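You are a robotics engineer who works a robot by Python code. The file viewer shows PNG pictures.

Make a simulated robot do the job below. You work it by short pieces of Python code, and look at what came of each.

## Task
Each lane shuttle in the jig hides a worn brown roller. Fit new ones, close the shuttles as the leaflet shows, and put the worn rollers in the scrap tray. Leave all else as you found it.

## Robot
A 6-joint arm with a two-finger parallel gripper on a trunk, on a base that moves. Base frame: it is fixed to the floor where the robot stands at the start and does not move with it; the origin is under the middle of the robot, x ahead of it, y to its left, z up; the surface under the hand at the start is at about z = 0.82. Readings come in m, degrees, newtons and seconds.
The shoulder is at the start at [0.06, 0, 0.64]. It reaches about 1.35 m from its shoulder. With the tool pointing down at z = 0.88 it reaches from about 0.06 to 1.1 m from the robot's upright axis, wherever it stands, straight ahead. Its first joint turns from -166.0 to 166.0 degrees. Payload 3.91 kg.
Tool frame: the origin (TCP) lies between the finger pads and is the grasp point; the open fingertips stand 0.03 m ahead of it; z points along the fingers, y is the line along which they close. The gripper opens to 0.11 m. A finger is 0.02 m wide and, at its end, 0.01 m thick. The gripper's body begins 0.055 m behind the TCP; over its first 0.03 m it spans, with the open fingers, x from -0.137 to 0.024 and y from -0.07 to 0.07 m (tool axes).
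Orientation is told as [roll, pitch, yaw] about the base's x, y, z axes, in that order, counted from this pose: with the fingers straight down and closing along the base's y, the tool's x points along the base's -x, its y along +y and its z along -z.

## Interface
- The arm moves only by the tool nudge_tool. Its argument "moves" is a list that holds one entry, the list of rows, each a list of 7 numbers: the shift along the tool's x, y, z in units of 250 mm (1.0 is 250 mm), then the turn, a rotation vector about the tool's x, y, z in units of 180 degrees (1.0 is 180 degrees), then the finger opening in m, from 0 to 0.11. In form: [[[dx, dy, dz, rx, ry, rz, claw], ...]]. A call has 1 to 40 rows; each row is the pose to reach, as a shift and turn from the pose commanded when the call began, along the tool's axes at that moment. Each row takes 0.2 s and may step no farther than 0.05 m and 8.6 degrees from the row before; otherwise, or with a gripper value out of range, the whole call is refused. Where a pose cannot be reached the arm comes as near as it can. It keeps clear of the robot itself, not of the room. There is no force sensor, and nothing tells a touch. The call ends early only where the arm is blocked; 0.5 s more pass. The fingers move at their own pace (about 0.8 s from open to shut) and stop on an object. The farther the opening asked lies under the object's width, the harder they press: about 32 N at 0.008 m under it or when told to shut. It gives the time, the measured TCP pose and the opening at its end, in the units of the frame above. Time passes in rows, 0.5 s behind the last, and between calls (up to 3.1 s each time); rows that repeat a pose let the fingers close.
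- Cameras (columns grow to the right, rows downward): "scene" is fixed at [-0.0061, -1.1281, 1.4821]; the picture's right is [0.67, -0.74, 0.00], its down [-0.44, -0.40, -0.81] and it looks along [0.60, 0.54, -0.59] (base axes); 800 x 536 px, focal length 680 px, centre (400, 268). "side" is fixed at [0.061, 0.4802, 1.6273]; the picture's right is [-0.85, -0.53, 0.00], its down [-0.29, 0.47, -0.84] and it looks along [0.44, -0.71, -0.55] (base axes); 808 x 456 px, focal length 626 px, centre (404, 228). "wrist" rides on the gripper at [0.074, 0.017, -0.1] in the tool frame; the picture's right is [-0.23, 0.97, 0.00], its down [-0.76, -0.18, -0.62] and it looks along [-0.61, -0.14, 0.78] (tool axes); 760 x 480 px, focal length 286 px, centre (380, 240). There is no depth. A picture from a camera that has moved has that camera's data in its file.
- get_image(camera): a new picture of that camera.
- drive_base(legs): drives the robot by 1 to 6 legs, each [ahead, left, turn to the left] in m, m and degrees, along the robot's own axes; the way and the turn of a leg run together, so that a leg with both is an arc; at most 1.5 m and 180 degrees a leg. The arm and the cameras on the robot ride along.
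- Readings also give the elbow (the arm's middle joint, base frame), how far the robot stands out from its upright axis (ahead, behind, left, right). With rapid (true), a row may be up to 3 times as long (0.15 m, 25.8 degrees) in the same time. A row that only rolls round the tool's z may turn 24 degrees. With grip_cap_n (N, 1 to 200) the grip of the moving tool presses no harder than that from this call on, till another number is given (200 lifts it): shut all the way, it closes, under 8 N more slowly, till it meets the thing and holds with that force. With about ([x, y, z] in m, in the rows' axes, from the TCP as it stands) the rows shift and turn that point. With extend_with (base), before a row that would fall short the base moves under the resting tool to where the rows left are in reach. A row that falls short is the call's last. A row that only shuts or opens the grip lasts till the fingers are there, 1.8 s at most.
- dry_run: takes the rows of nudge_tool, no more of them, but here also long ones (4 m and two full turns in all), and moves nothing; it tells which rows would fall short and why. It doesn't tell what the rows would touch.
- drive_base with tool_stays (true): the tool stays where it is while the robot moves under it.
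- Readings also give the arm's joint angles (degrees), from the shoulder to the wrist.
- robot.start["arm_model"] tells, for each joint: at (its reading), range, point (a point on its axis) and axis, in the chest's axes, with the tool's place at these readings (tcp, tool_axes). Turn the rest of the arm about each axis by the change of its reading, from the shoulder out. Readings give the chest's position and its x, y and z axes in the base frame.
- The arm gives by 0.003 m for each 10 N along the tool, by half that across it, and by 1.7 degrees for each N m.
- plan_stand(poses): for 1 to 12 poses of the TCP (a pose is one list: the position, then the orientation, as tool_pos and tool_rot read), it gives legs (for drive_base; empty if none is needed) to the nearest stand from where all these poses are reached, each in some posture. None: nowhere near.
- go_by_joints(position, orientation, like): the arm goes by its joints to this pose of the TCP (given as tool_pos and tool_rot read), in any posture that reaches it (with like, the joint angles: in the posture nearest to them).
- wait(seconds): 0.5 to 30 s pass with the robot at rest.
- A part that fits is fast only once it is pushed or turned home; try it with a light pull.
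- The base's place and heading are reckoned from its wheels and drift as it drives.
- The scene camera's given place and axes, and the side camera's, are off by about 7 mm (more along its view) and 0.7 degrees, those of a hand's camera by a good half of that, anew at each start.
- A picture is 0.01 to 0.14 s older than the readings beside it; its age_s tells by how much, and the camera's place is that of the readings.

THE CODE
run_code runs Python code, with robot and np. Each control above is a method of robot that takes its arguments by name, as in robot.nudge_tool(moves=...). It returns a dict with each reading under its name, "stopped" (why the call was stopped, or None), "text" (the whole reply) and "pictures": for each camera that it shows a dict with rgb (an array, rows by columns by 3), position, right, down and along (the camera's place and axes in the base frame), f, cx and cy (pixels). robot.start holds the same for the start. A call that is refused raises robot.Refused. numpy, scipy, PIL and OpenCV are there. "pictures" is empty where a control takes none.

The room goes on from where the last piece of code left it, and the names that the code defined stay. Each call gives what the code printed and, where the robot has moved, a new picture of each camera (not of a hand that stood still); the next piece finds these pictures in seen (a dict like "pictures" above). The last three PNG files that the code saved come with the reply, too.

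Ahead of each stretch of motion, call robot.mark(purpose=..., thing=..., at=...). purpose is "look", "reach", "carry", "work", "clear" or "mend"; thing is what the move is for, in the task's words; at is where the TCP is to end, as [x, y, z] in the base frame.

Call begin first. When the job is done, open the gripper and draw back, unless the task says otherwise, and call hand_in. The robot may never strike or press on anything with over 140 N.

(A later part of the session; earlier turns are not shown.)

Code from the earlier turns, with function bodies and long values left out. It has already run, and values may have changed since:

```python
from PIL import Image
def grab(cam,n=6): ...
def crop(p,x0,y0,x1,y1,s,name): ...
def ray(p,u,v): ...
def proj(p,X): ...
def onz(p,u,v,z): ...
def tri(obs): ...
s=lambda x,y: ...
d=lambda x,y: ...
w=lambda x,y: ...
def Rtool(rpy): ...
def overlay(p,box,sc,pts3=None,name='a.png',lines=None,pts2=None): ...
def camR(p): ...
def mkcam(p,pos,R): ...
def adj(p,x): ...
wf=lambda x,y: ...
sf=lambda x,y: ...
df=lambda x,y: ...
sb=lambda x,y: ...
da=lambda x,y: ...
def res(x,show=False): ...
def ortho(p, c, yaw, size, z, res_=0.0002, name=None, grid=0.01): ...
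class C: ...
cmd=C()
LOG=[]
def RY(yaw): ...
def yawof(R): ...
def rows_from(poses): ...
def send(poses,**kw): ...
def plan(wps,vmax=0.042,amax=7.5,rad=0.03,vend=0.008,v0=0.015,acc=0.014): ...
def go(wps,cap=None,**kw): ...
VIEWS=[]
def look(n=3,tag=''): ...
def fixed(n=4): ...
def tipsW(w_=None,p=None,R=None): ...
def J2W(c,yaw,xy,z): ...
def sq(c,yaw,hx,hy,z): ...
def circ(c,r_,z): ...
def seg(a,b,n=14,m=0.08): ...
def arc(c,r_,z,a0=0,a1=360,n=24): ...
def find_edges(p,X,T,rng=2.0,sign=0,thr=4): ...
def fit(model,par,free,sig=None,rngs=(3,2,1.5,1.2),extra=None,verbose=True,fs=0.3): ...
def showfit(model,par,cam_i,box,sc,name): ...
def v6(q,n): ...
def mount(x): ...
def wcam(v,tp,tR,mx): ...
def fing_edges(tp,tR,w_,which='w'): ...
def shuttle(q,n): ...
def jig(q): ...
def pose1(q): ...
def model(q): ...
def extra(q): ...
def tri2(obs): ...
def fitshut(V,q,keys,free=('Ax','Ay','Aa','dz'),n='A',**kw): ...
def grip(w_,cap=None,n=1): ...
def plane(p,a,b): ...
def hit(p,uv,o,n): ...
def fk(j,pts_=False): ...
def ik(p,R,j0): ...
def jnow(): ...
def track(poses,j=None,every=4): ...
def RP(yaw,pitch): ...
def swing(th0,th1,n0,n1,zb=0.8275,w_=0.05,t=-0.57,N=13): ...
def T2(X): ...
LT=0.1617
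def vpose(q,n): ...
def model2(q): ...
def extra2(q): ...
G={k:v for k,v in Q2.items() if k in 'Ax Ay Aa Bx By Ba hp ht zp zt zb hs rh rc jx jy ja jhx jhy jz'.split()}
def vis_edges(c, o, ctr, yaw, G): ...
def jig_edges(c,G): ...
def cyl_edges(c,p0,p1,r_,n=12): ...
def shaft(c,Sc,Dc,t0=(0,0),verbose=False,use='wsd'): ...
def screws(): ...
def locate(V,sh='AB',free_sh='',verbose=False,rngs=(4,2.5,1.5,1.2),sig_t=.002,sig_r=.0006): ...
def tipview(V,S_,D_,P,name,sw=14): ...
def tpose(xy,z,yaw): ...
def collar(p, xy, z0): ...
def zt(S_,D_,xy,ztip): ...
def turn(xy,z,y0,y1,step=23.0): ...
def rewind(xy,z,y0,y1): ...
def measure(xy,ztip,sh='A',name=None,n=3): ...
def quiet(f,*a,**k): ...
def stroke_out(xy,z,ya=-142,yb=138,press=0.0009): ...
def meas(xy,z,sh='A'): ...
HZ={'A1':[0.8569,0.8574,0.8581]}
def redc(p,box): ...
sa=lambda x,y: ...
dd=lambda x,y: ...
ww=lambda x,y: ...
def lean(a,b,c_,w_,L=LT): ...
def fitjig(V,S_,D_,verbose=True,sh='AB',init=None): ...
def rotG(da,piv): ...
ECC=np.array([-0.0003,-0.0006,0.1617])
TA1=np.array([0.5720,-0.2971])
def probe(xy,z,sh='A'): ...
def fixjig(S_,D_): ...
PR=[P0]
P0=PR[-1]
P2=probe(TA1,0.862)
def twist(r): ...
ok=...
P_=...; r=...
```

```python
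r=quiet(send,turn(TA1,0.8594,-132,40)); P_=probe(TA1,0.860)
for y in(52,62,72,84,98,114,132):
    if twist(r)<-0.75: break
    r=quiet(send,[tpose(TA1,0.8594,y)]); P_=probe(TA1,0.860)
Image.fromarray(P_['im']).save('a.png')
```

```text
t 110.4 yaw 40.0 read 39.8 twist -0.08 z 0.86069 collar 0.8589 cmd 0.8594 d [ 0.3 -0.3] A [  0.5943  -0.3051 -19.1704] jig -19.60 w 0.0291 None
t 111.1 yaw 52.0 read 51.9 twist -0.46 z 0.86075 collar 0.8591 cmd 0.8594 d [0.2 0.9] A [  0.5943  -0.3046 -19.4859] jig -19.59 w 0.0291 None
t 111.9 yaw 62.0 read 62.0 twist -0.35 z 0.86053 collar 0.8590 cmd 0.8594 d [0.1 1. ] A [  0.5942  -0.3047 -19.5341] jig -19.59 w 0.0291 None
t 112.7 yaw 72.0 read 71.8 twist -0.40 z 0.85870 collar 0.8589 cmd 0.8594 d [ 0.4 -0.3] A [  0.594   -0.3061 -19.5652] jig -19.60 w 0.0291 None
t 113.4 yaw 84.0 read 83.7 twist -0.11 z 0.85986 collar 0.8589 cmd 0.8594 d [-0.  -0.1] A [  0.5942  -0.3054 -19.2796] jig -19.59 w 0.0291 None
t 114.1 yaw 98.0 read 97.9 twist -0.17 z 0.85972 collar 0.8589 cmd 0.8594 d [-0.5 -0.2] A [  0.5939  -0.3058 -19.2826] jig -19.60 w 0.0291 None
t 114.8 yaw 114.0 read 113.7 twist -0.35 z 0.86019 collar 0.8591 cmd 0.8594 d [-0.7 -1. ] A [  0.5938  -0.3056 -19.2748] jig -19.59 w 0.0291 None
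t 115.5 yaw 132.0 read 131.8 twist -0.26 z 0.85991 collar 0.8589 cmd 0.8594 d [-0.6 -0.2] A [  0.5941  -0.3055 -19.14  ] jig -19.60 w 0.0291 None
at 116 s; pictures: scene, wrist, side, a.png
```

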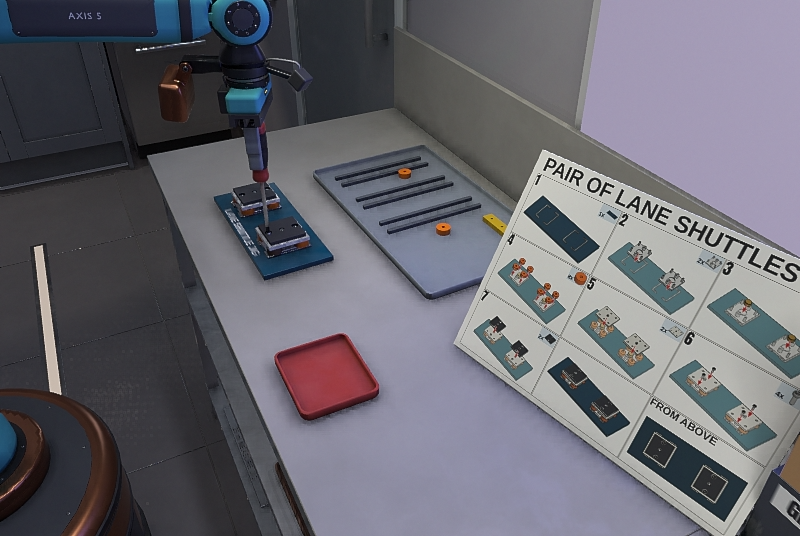

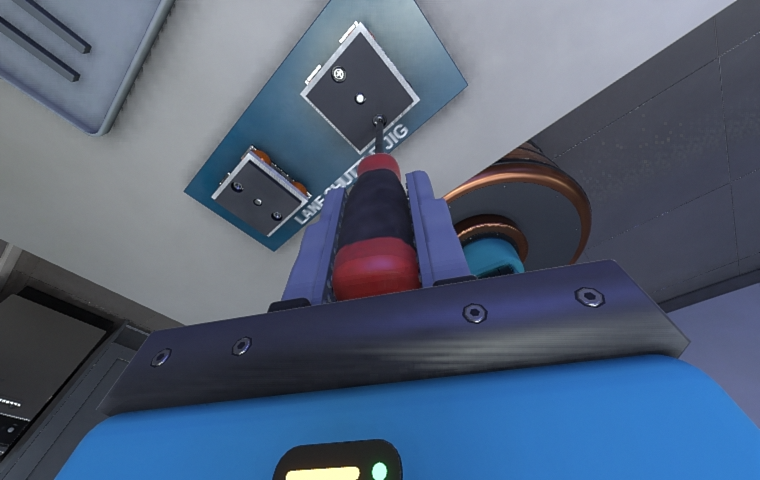

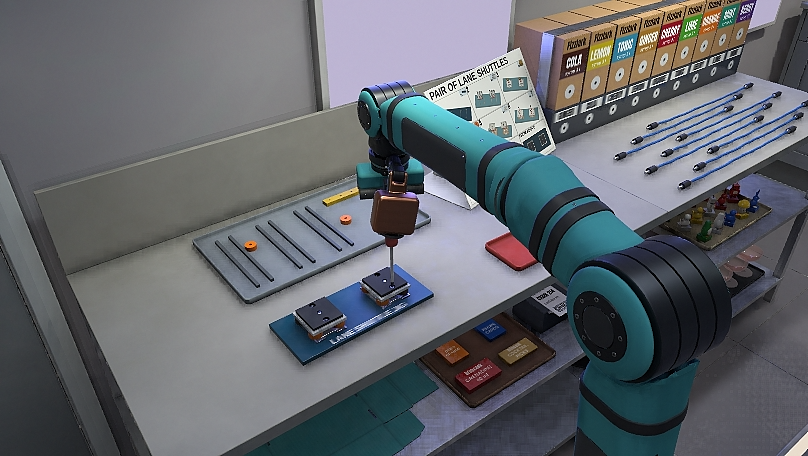

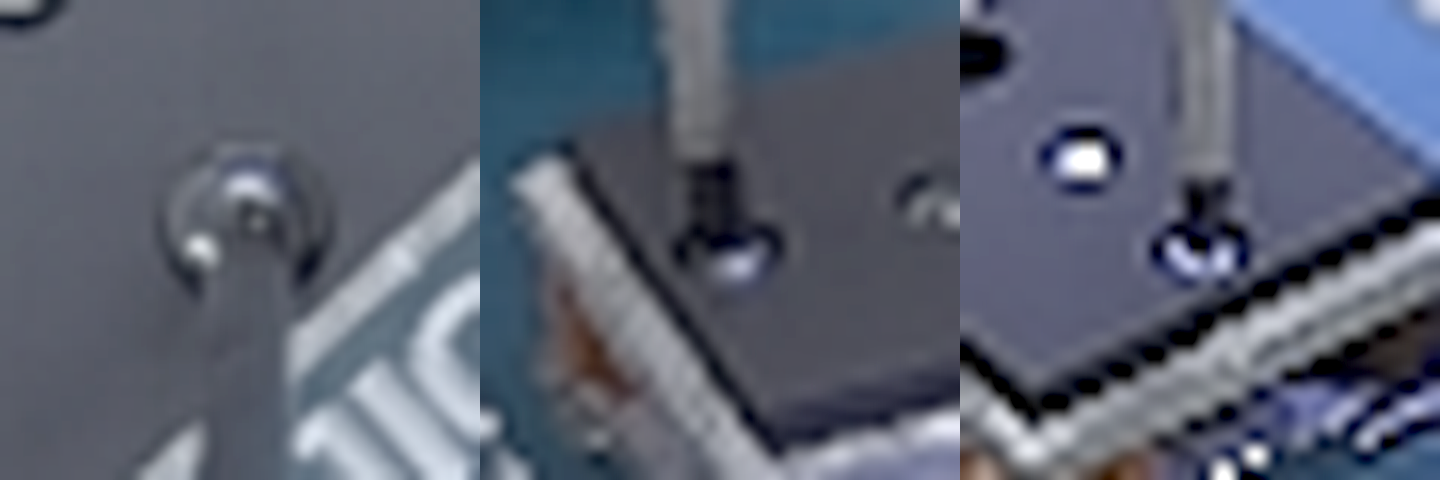

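```python
def hop(xy0,xy1,z0,y0,y1,zup=0.8715):
    s=np.sign(y1-y0); ps=[tpose(xy0,z0+0.005,y0),tpose(xy0,zup,y0+s*2)]
    d=np.linalg.norm(np.array(xy1)-xy0); n=max(3,int(np.ceil(d/0.03))+1); y=y0+s*2
    for i in range(1,n+1):
        u=0.5-0.5*np.cos(np.pi*i/n); y+=s*min(8,abs(y1-y)); ps.append(tpose(np.array(xy0)*(1-u)+np.array(xy1)*u,zup+0.002*np.sin(np.pi*u),y))
    return ps+rewind(xy1,zup,y,y1)
def aim(name,n=5):
    """standing over a screw: measure the shuttle, the shaft, and return the command point for the tip"""
    V=quiet(look,n); S_,D_=fixed(n); o=fitjig(V,S_,D_,verbose=False,sh=SH); G.update({m+k:o[m+k] for m in SH+'j' for k in 'xya'})
    c,o2=locate(V,sh=SH,free_sh=name[0]); tip,so=shaft(c,S_,D_,ECC[:2]); s=screws()[name]
    now=(cmd.p+cmd.R@ECC)[:2]; print(name,'screw',s,'tip-screw mm',((tip[:2]-s)*1e3).round(2),'tip-cmd',((tip[:2]-now)*1e3).round(2),'collar',zt(S_,D_,tip[:2],tip[2])-[0.0983,0.0970],'cmd z',(cmd.p+cmd.R@ECC)[2].round(4))
    tipview(V,S_,D_,[*s,0.864],'a.png')
    return now+s-tip[:2],so,V
SH='AB'
TA2=J2W((0.5942,-0.3054),-19.25,[G['hs'],0],0)[0,:2]
robot.mark(purpose='work',thing='rear screw of the right shuttle, unscrew',at=[*TA2,0.856+LT])
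ps=hop(TA1,TA2,0.8594,132,-198)
r=send(ps)
TA2,so,V=aim('A2'); print(TA2)
```

```text
t 119.9 cmd [ 0.6166 -0.3138  1.0332] [  0.   0. 162.] err mm [ 0.  -1.  -0.4] rot [0.1, -0.3, 162.2] w 0.0291 stopped None
located: tool-cmd mm [-0.86  0.04 -1.42] deg [0.01 0.04 0.02] n 192 {'A': [0.5941, -0.3052, -19.2641]}
shaft in tool mm 0.41 -0.27 r [np.float64(2.89), np.float64(2.96), np.float64(2.92)] tip [ 0.6161 -0.3136  0.8701]
A2 screw [ 0.6166 -0.313 ] tip-screw mm [-0.47 -0.65] tip-cmd [-0.38 -0.45] collar [0.8688 0.8691] cmd z 0.8715
[ 0.617  -0.3125]
at 120 s; pictures: scene, wrist, side, a.png
```

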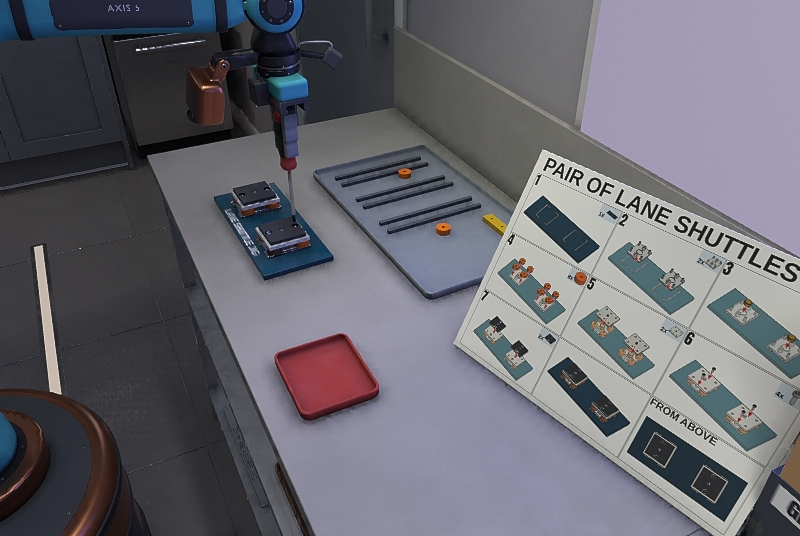

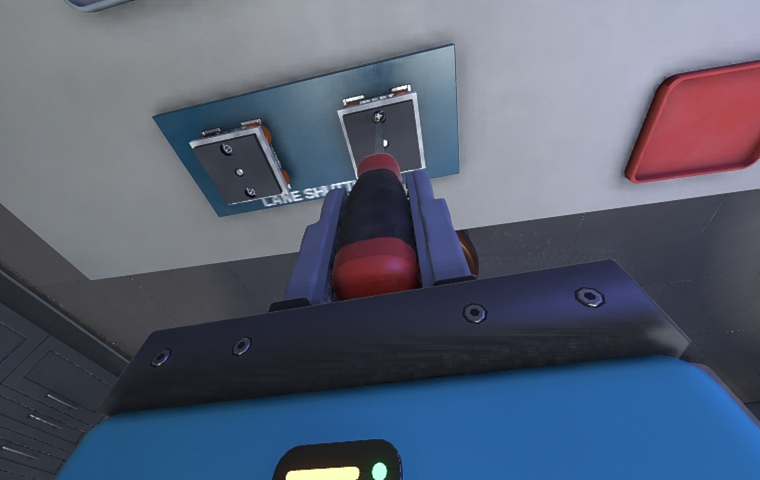

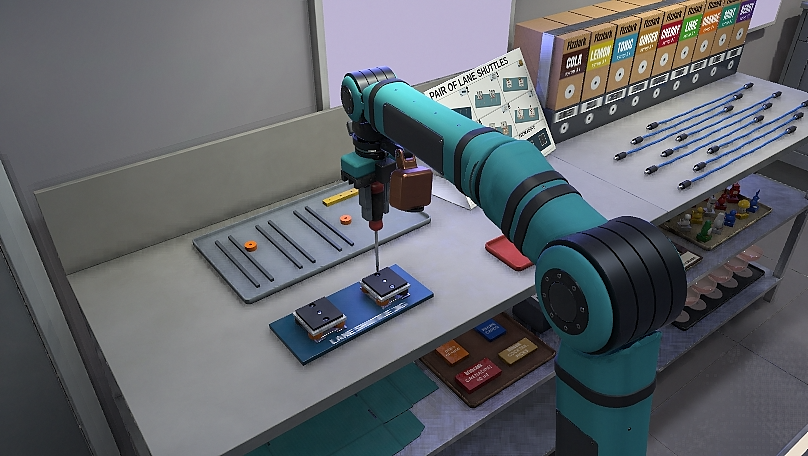

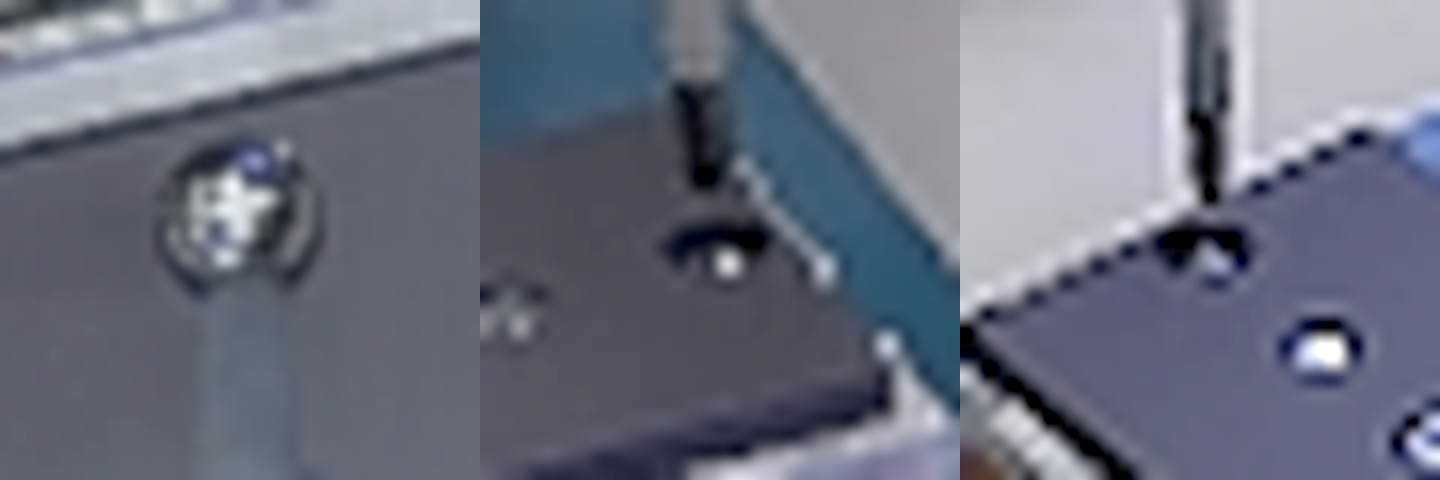

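```python
tip=np.array([0.6161,-0.3136]); ECC=np.array([0.0002,-0.0003,0.1617])
TA2=screws()['A2']-(tip-(cmd.p+cmd.R@ECC)[:2]); print(TA2)
def col(xy,z,n=4):
    S_,D_=fixed(n); zc=float(np.mean(zt(S_,D_,xy,z)-[0.0983,0.0970])); r=LOG[-1]['r']
    V=quiet(look,2); jo=fixjig(S_,D_)
    print('t',r['clock'],'yaw %.0f twist %.1f'%(yawof(cmd.R)[2],twist(r)),'collar %.5f cmd %.4f'%(zc,(cmd.p+cmd.R@ECC)[2]),'jig %.2f'%jo['ja'],'w',r['width'],r['stopped'])
    global LASTIM; LASTIM=tipview(V,S_,D_,[*xy,0.863],None)
    return zc,abs(twist(r))<0.65 and abs(r['width']-WD)<0.0006 and not r['stopped'] and abs(jo['ja']-G['ja'])<0.5
WD=0.0291; CO=0.0008
def restroke(xy,zc,ya,yb,y_end=None):
    s=np.sign(yb-ya)
    return [tpose(xy,zc+0.005,yb),tpose(xy,zc+0.009,yb-2*s)]+rewind(xy,zc+0.009,yb-2*s,ya)+[tpose(xy,zc+0.004,ya),tpose(xy,zc,ya)]+turn(xy,zc,ya,yb if y_end is None else y_end)
def back_out(name,xy,y0,y1,nst=5):
    ps=[tpose(xy,0.866,y0),tpose(xy,0.8605,y0),tpose(xy,0.8572,y0)]+turn(xy,0.8569,y0,y1)
    quiet(send,ps); z,ok=col(xy,0.8565); HZ[name]=[z]
    for i in range(nst-1):
        if not ok: break
        quiet(send,restroke(xy,z+CO+0.0003,y1-280,y1)); z1,ok=col(xy,z); HZ[name].append(z1); ok=ok and 0.0002<z1-z<0.001; z=z1
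    return ok
print(back_out('A2',TA2,-198,138)); Image.fromarray(LASTIM).save('a.png')
```

```text
[ 0.6173 -0.313 ]
t 124.3 yaw 138 twist 0.2 collar 0.85680 cmd 0.8569 jig -19.59 w 0.0291 None
t 130.8 yaw 138 twist 0.2 collar 0.85720 cmd 0.8579 jig -19.59 w 0.0291 None
t 137.3 yaw 138 twist 0.5 collar 0.85775 cmd 0.8583 jig -19.58 w 0.0291 None
t 143.8 yaw 138 twist 0.3 collar 0.85840 cmd 0.8589 jig -19.58 w 0.0291 None
t 150.5 yaw 138 twist 0.3 collar 0.85870 cmd 0.8595 jig -19.60 w 0.0291 None
True
at 150 s; pictures: scene, wrist, side, a.png
```

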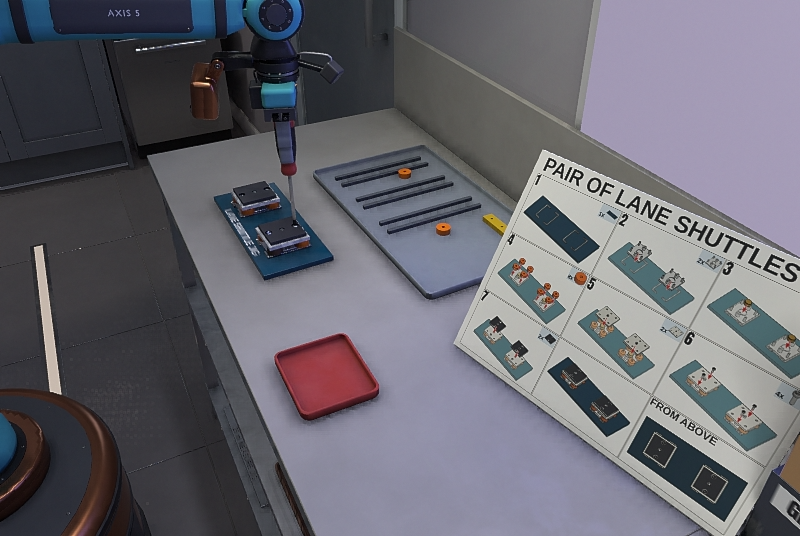

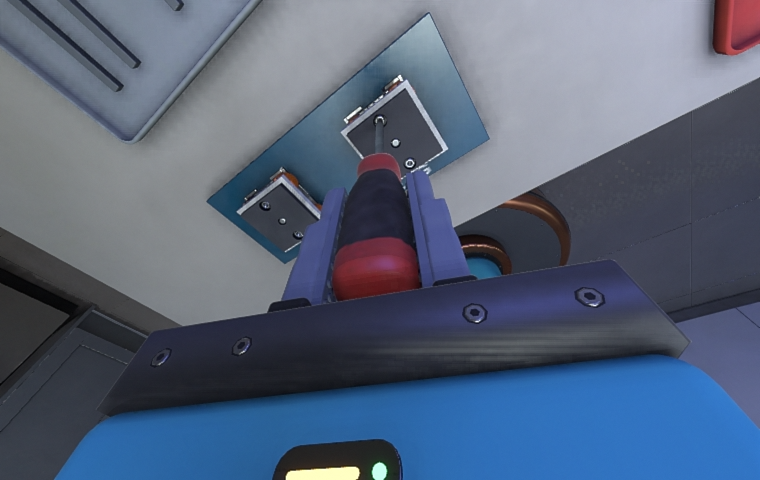

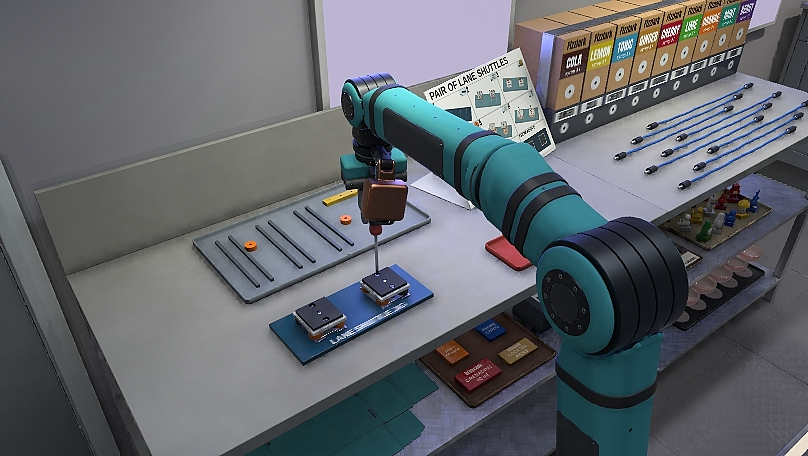

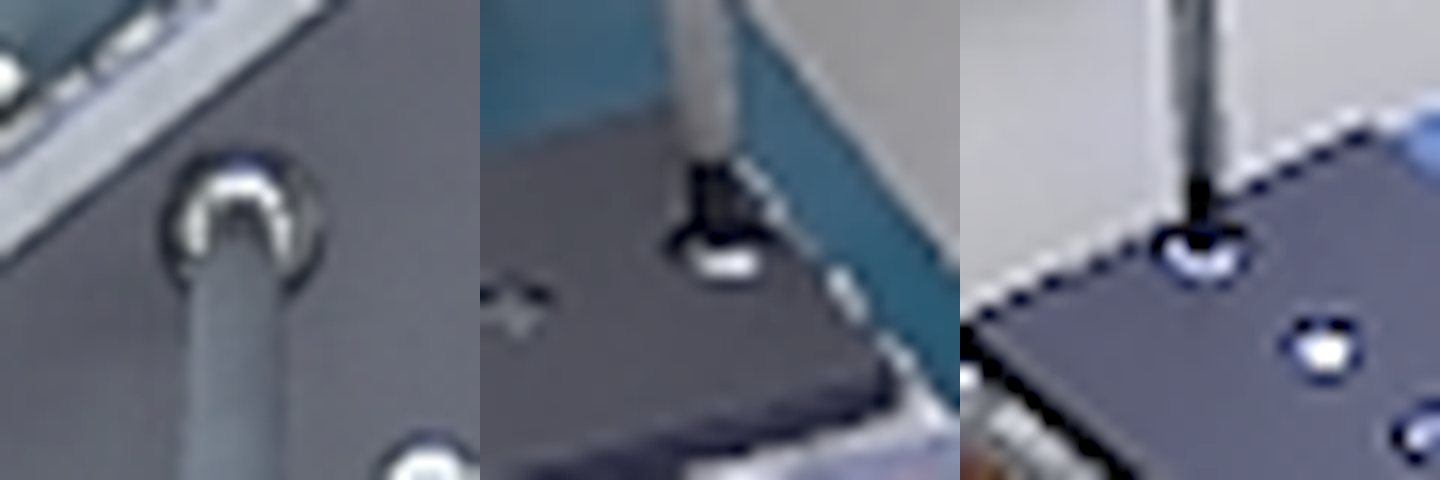

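```python
for V in VIEWS[-5:]:
    c,o=quiet(locate,V,free_sh='A'); print('%.5f'%(c['ap']+c['aR']@ECC)[2],np.degrees(v6(o,'t')[3:]).round(2),(v6(o,'t')[:2]*1e3).round(1))
def creep(xy,zc,y0,y1,step=20,lim=0.6,base=None,verbose=True):
    s=np.sign(y1-y0); n=int(np.ceil(abs(y1-y0)/step)); out=[]
    for y in np.linspace(y0,y1,n+1)[1:]:
        r=quiet(send,[tpose(xy,zc,y)]); tw=twist(r)*-s; out.append((round(y),round(tw,1)))
        if tw>lim+0.2 or r['stopped'] or abs(r['width']-WD)>0.0005: print('resistance',out); return y,False
    print(out); return y1,True
z=HZ['A2'][-1]; zc=z+CO+0.0003
ps=restroke(TA2,zc,-142,138,-122)[:-3]; ps=[p for p in restroke(TA2,zc,-142,138)][:2+12+2]
r=quiet(send,ps); print(yawof(cmd.R),(cmd.p+cmd.R@ECC)[2],twist(r))
y,ok=creep(TA2,zc,-142,138)
z1,ok2=col(TA2,z); HZ['A2'].append(z1)
c,o=quiet(locate,VIEWS[-1],free_sh='A'); print('%.5f'%(c['ap']+c['aR']@ECC)[2])
Image.fromarray(LASTIM).save('a.png')
```

```text
0.85792 [ 0.15 -0.02  0.09] [-0.4 -0.4]
0.85855 [ 0.21 -0.03  0.11] [-0.4 -0.5]
0.85902 [ 0.09 -0.04  0.34] [-0.1 -0.3]
0.85988 [ 0.14 -0.02  0.28] [-0.1 -0.3]
0.86026 [ 0.07 -0.03  0.19] [-0.  -0.2]
[   0.    0. -142.] 0.8598000000000001 0.29999999999998295
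[(-122, np.float64(-0.3)), (-102, np.float64(-0.2)), (-82, np.float64(-0.1)), (-62, np.float64(-0.1)), (-42, np.float64(-0.2)), (-22, np.float64(-0.0)), (-2, np.float64(-0.2)), (18, np.float64(-0.2)), (38, np.float64(-0.0)), (58, np.float64(-0.0)), (78, np.float64(-0.0)), (98, np.float64(0.2)), (118, np.float64(0.1)), (138, np.float64(-0.0))]
t 165.3 yaw 138 twist 0.0 collar 0.85925 cmd 0.8598 jig -19.58 w 0.0291 None
0.86028
at 165 s; pictures: scene, wrist, side, a.png
```

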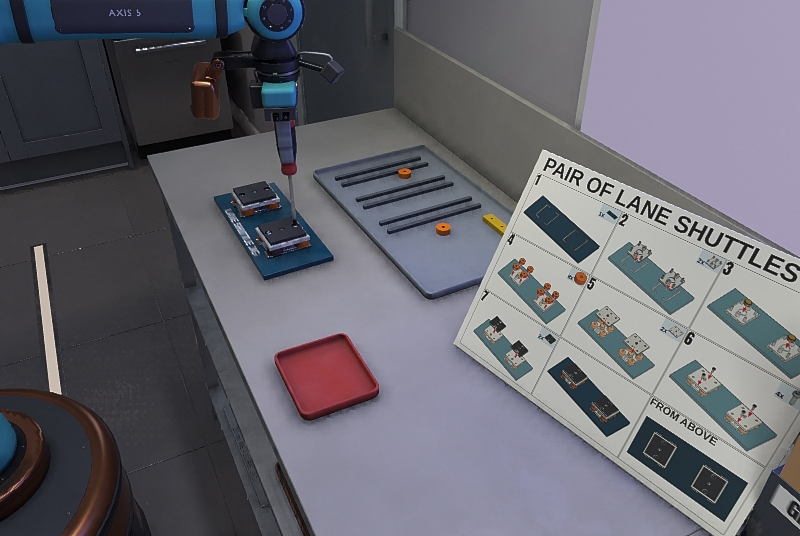

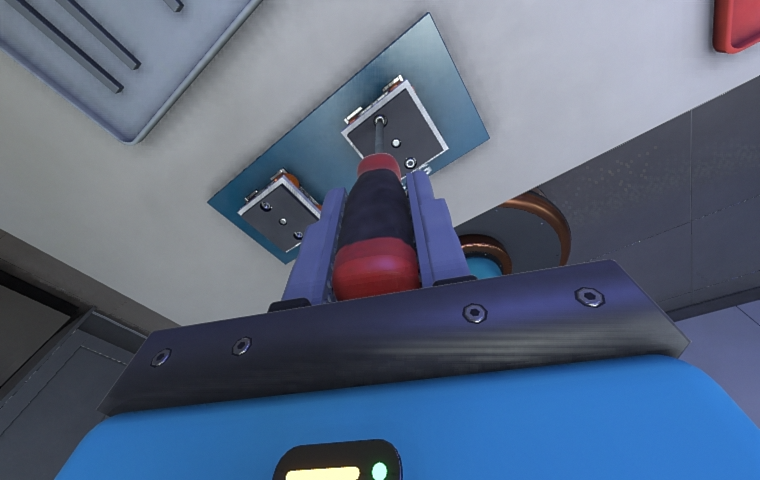

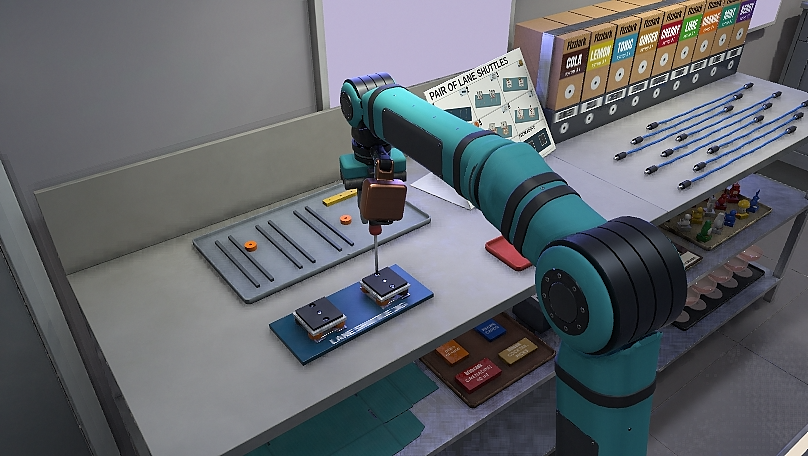

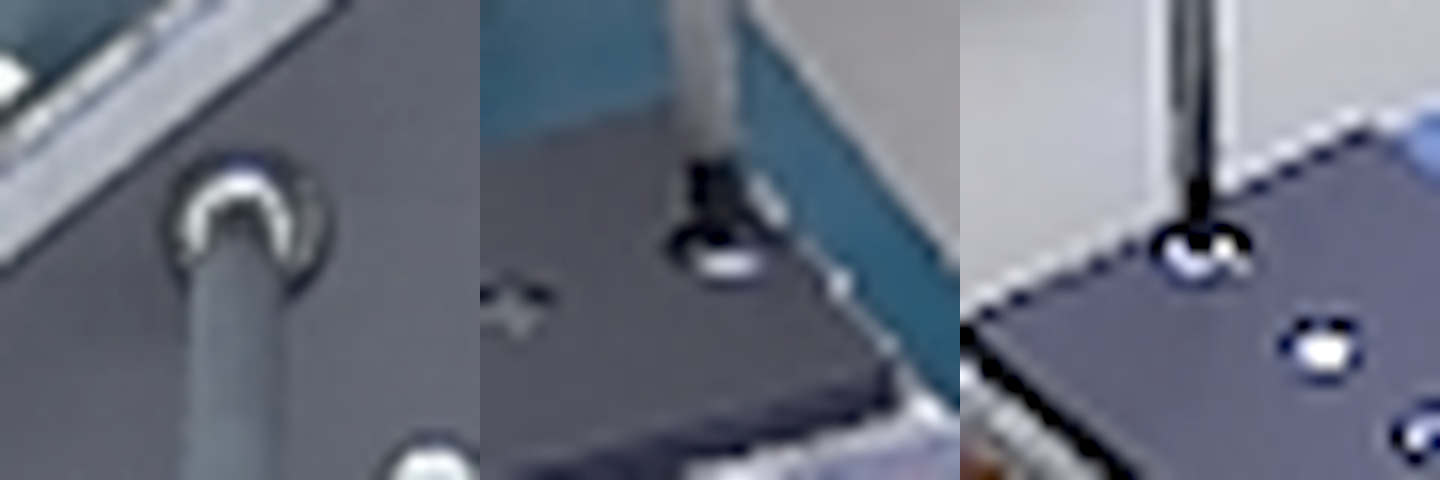

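```python
zc=0.8600
ps=[tpose(TA2,zc+0.005,138),tpose(TA2,zc+0.009,136)]+rewind(TA2,zc+0.009,136,-52)+[tpose(TA2,zc+0.004,-52),tpose(TA2,zc,-52)]
r=quiet(send,ps); print(twist(r))
y,ok=creep(TA2,zc,-52,138,step=19)
z1,ok2=col(TA2,0.859); HZ['A2'].append(z1)
c,o=quiet(locate,VIEWS[-1],free_sh='A'); print('%.5f'%(c['ap']+c['aR']@ECC)[2])
Image.fromarray(LASTIM).save('a.png')
```

```text
0.5
[(-33, np.float64(0.1)), (-14, np.float64(-0.2)), (5, np.float64(-0.5)), (24, np.float64(-0.3)), (43, np.float64(-0.0)), (62, np.float64(-0.2)), (81, np.float64(-0.1)), (100, np.float64(-0.0)), (119, np.float64(-0.1)), (138, np.float64(-0.3))]
t 176.3 yaw 138 twist 0.3 collar 0.85920 cmd 0.8600 jig -19.59 w 0.0291 None
0.86059
at 176 s; pictures: scene, wrist, side, a.png
```

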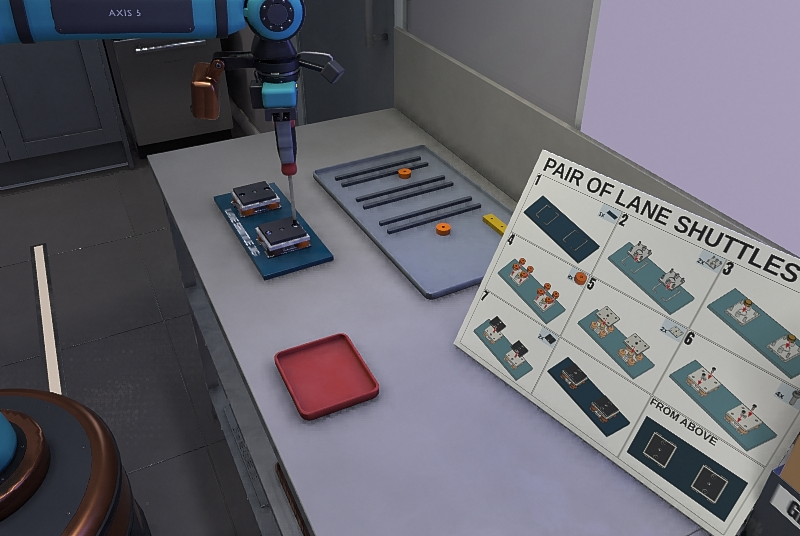

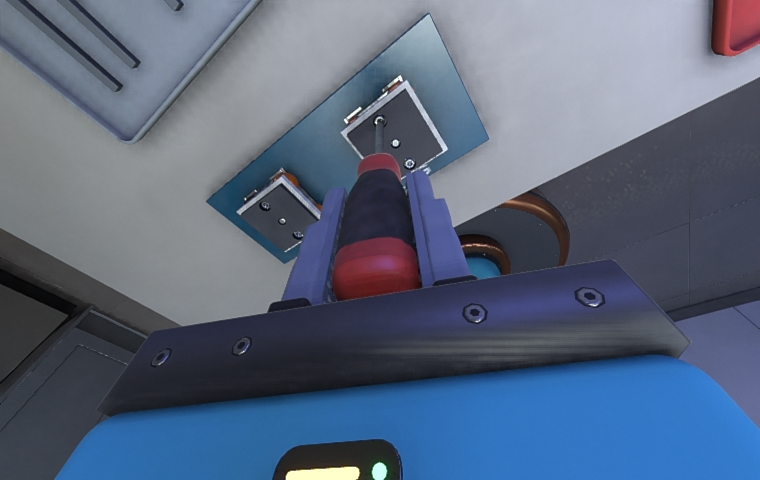

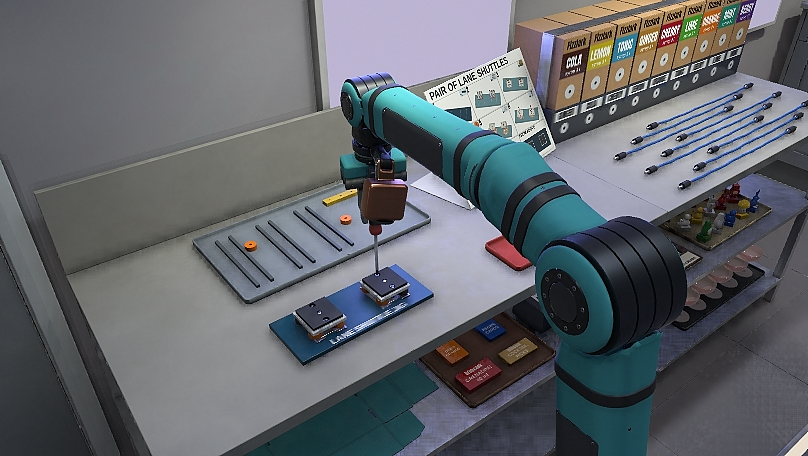

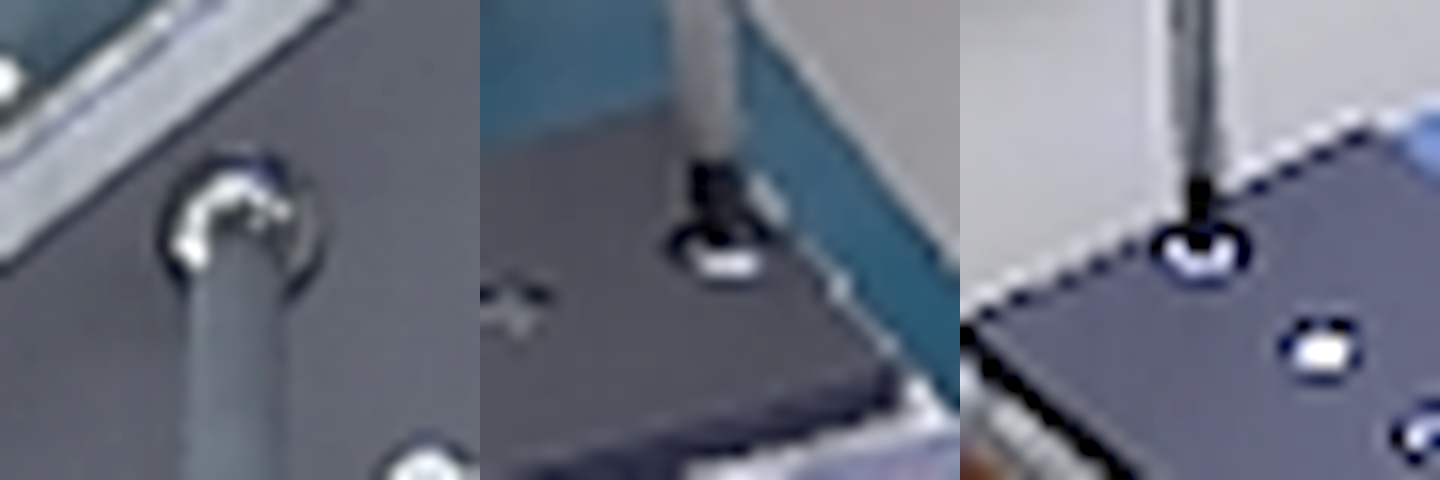

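```python
TB2=screws()['B2']+(TA2-screws()['A2'])
robot.mark(purpose='work',thing='rear screw of the left shuttle, unscrew',at=[*TB2,0.856+LT])
ps=hop(TA2,TB2,0.860,138,-184,zup=0.872); track(ps,every=8)
r=send(ps)
TB2,so,V=aim('B2'); print(TB2)
```

```text
0 [ 0.617 -0.313  1.027] [  29.    4.   90.    0.   86. -167.] dj 1 
8 [ 0.668 -0.174  1.034] [ 16.   4.  90.   0.  86. -81.] dj 23 
16 [ 0.668 -0.174  1.034] [ 16.   4.  90.   0.  86. 100.] dj 23 
19 [ 0.668 -0.174  1.034] [ 16.   4.  90.   0.  86. 168.] dj 23 
t 180.9 cmd [ 0.6675 -0.1743  1.0337] [  0.   0. 176.] err mm [ 1.3  1.  -0.6] rot [0.2, -0.1, 176.3] w 0.0291 stopped None
located: tool-cmd mm [-0.48 -1.41 -0.6 ] deg [-0.21  0.04  0.37] n 198 {'B': [0.6448, -0.166, -19.6316]}
shaft in tool mm -0.04 -0.0 r [np.float64(3.07), np.float64(2.95), np.float64(3.01)] tip [ 0.6669 -0.1763  0.8714]
B2 screw [ 0.6671 -0.174 ] tip-screw mm [-0.17 -2.25] tip-cmd [-0.84 -2.29] collar [0.8716 0.8695] cmd z 0.872
[ 0.6679 -0.1718]
at 181 s; pictures: scene, wrist, side, a.png
```

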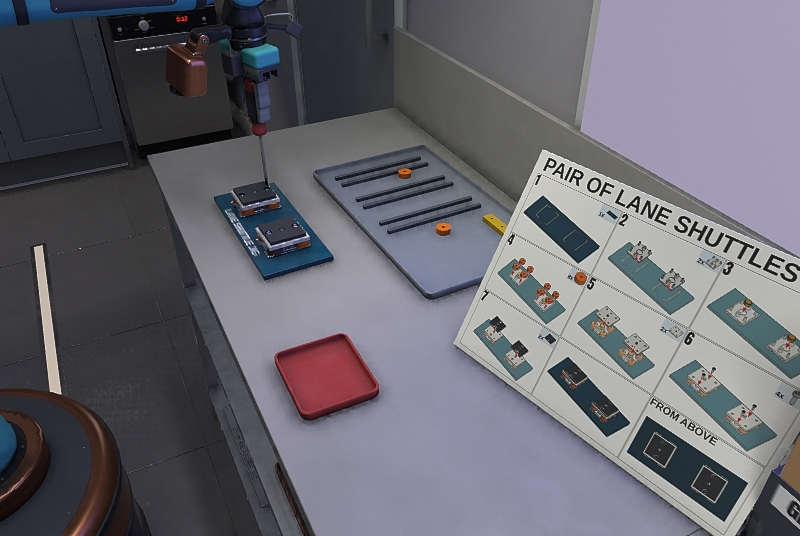

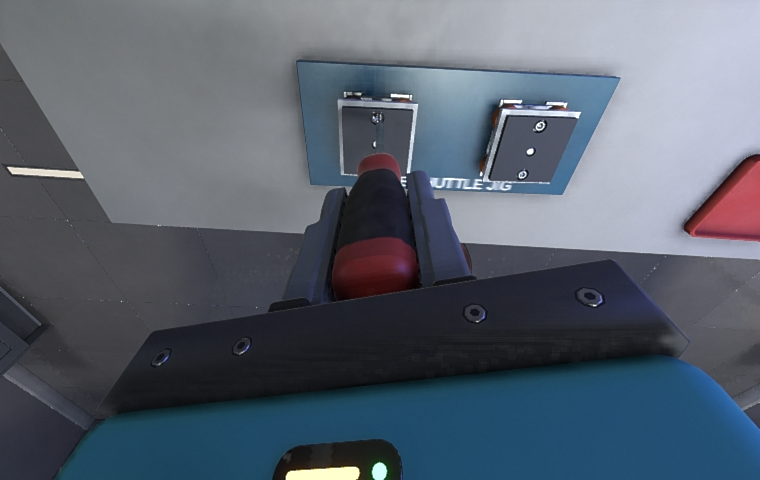

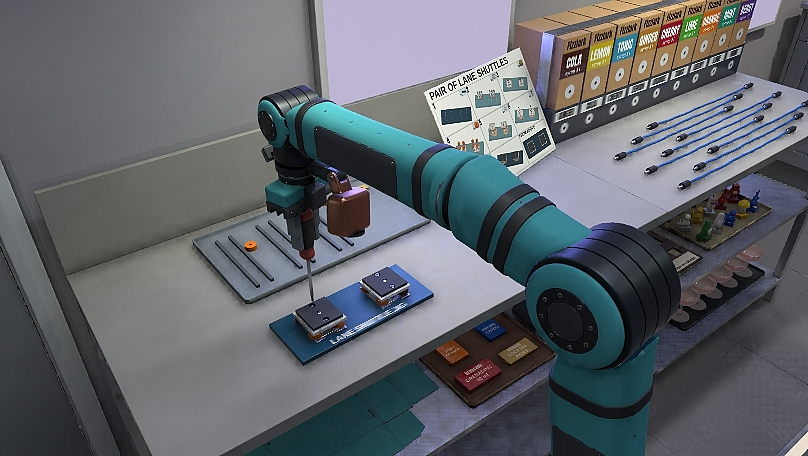

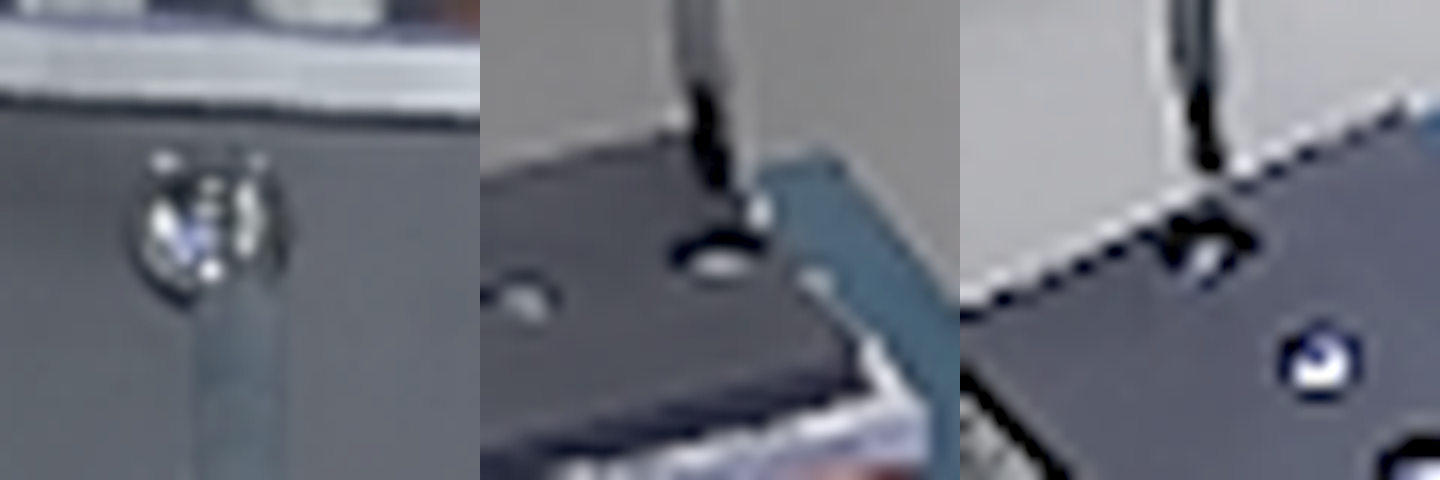

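```python
TB2=np.array([0.6678,-0.1722]); CO=0.0002
def seat(xy,y0,z): 
    quiet(send,[tpose(xy,0.867,y0),tpose(xy,0.8635,y0),tpose(xy,0.860,y0),tpose(xy,z,y0)])
    V=quiet(look,3); S_,D_=fixed(3); c,o=quiet(locate,V,sh=SH); tip,so=quiet(shaft,c,S_,D_,ECC[:2])
    tipview(V,S_,D_,[*xy,0.863],'b.png'); return tip,float(np.mean(zt(S_,D_,tip[:2],tip[2])-[0.0983,0.0970]))
def back_out(name,xy,y0,y1,z0,nst=5):
    quiet(send,turn(xy,z0,y0,y1)); z,ok=col(xy,0.8565); HZ[name]=[z]; ok=ok and z<0.8577
    for i in range(nst-1):
        if not ok: break
        quiet(send,restroke(xy,z+CO+0.0003,y1-280,y1)); z1,ok=col(xy,z); HZ[name].append(z1); ok=ok and 0.0002<z1-z<0.001; z=z1
    return ok
tip,zc=seat(TB2,-184,0.8565); e=tip[:2]-screws()['B2']; print(e*1e3,zc)
if np.linalg.norm(e)<0.0012 and zc<0.8585:
    print(back_out('B2',TB2,-184,152,0.8563)); Image.fromarray(LASTIM).save('a.png')
```

```text
[-0.092   0.2655] 0.8572500000000001
t 185.8 yaw 152 twist 0.2 collar 0.85635 cmd 0.8563 jig -19.60 w 0.0291 None
t 192.3 yaw 152 twist 0.1 collar 0.85700 cmd 0.8569 jig -19.59 w 0.0291 None
t 198.8 yaw 152 twist 0.1 collar 0.85760 cmd 0.8575 jig -19.60 w 0.0291 None
t 205.3 yaw 152 twist 0.1 collar 0.85815 cmd 0.8581 jig -19.59 w 0.0291 None
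t 211.9 yaw 152 twist 0.1 collar 0.85850 cmd 0.8586 jig -19.59 w 0.0291 None
True
at 212 s; pictures: scene, wrist, side, b.png, a.png
```

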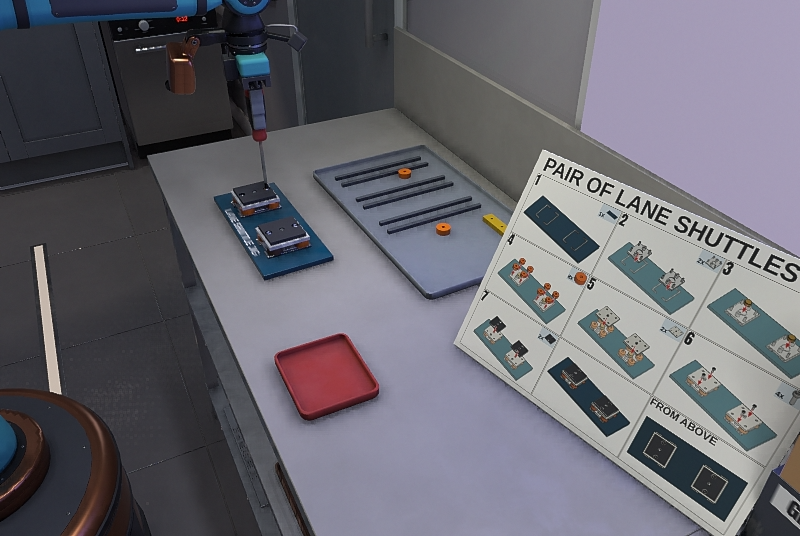

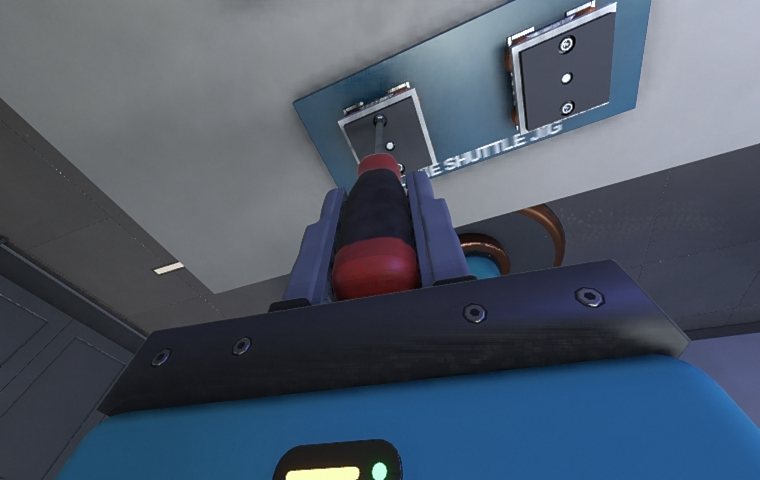

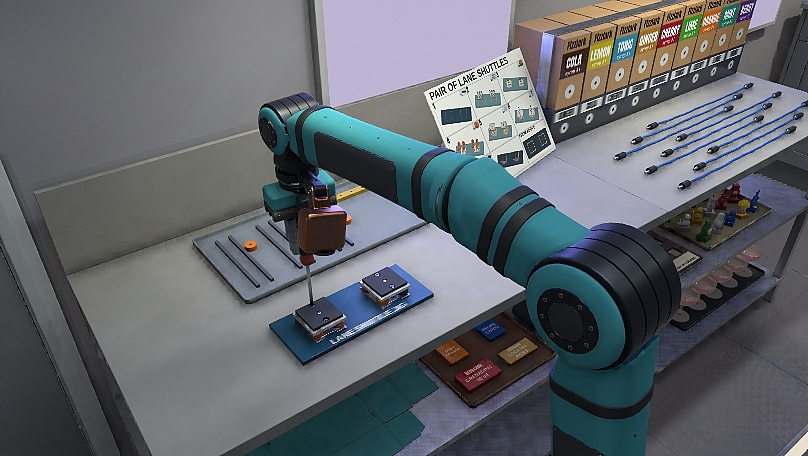

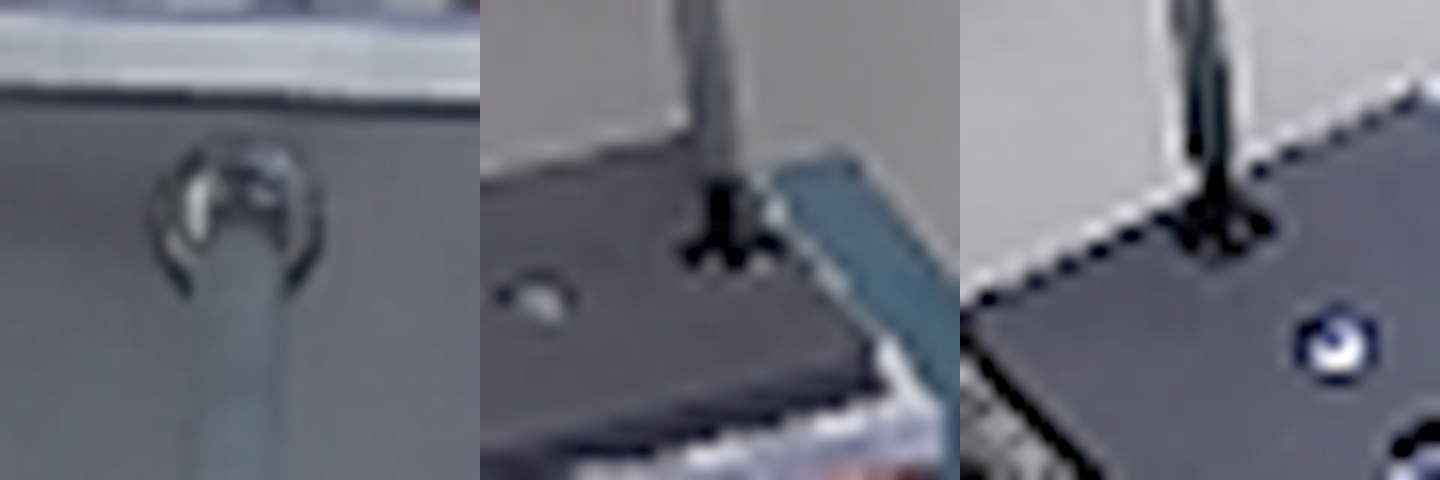

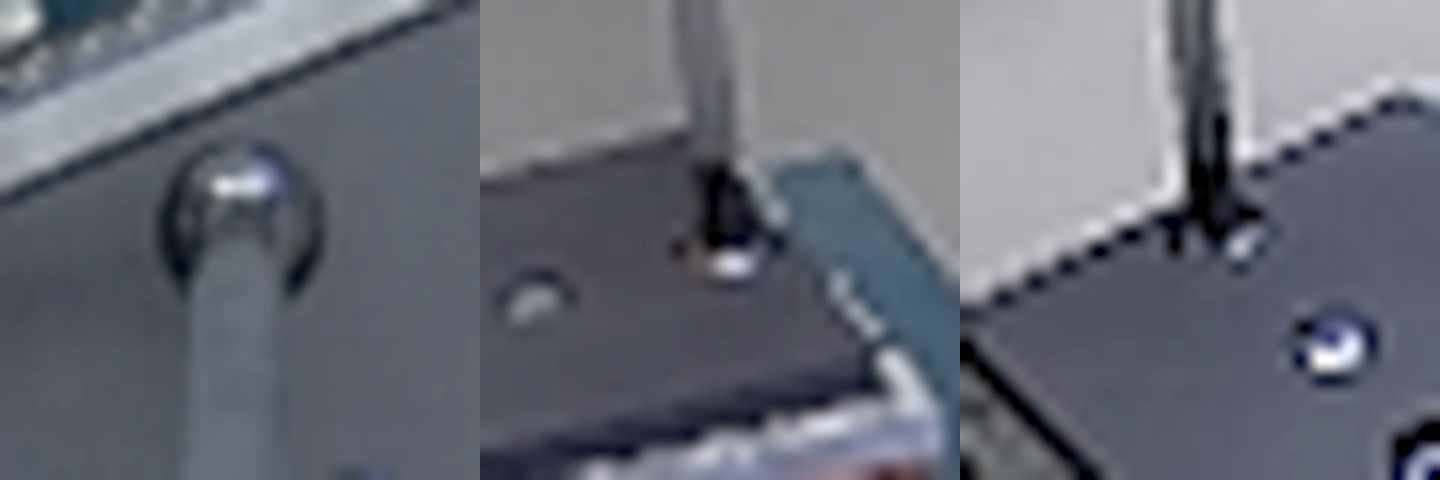

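```python
def finish_out(name,xy,y1):
    z=HZ[name][-1]; zc=z+CO+0.0003; ya=y1-280
    quiet(send,restroke(xy,zc,ya,y1,ya+120))
    y,ok=creep(xy,zc,ya+120,y1,step=23)
    z1,ok2=col(xy,z); HZ[name].append(z1)
    if not(ok and ok2): return False
    zc=z1+CO+0.0003; ya=y1-100
    quiet(send,[tpose(xy,zc+0.005,y1),tpose(xy,zc+0.009,y1-2)]+rewind(xy,zc+0.009,y1-2,ya)+[tpose(xy,zc+0.004,ya),tpose(xy,zc,ya)])
    y,ok=creep(xy,zc,ya,y1,step=20)
    z2,ok2=col(xy,z1); HZ[name].append(z2)
    print('wrist',[round(float((lambda c:(c['ap']+c['aR']@ECC)[2])(quiet(locate,V,free_sh=name[0])[0])),5) for V in VIEWS[-7:]])
    return ok and ok2
print(finish_out('B2',TB2,152)); Image.fromarray(LASTIM).save('a.png')
```

```text
[(15, np.float64(0.2)), (38, np.float64(0.1)), (61, np.float64(-0.1)), (83, np.float64(0.1)), (106, np.float64(-0.0)), (129, np.float64(-0.2)), (152, np.float64(-0.0))]
t 223.2 yaw 152 twist 0.0 collar 0.85905 cmd 0.8590 jig -19.59 w 0.0291 None
[(72, np.float64(-0.0)), (92, np.float64(0.1)), (112, np.float64(0.1)), (132, np.float64(-0.1)), (152, np.float64(0.1))]
t 229.6 yaw 152 twist -0.1 collar 0.85880 cmd 0.8596 jig -19.59 w 0.0291 None
wrist [0.85738, 0.85796, 0.85859, 0.85919, 0.8597, 0.85992, 0.86]
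True
at 230 s; pictures: scene, wrist, side, a.png
```

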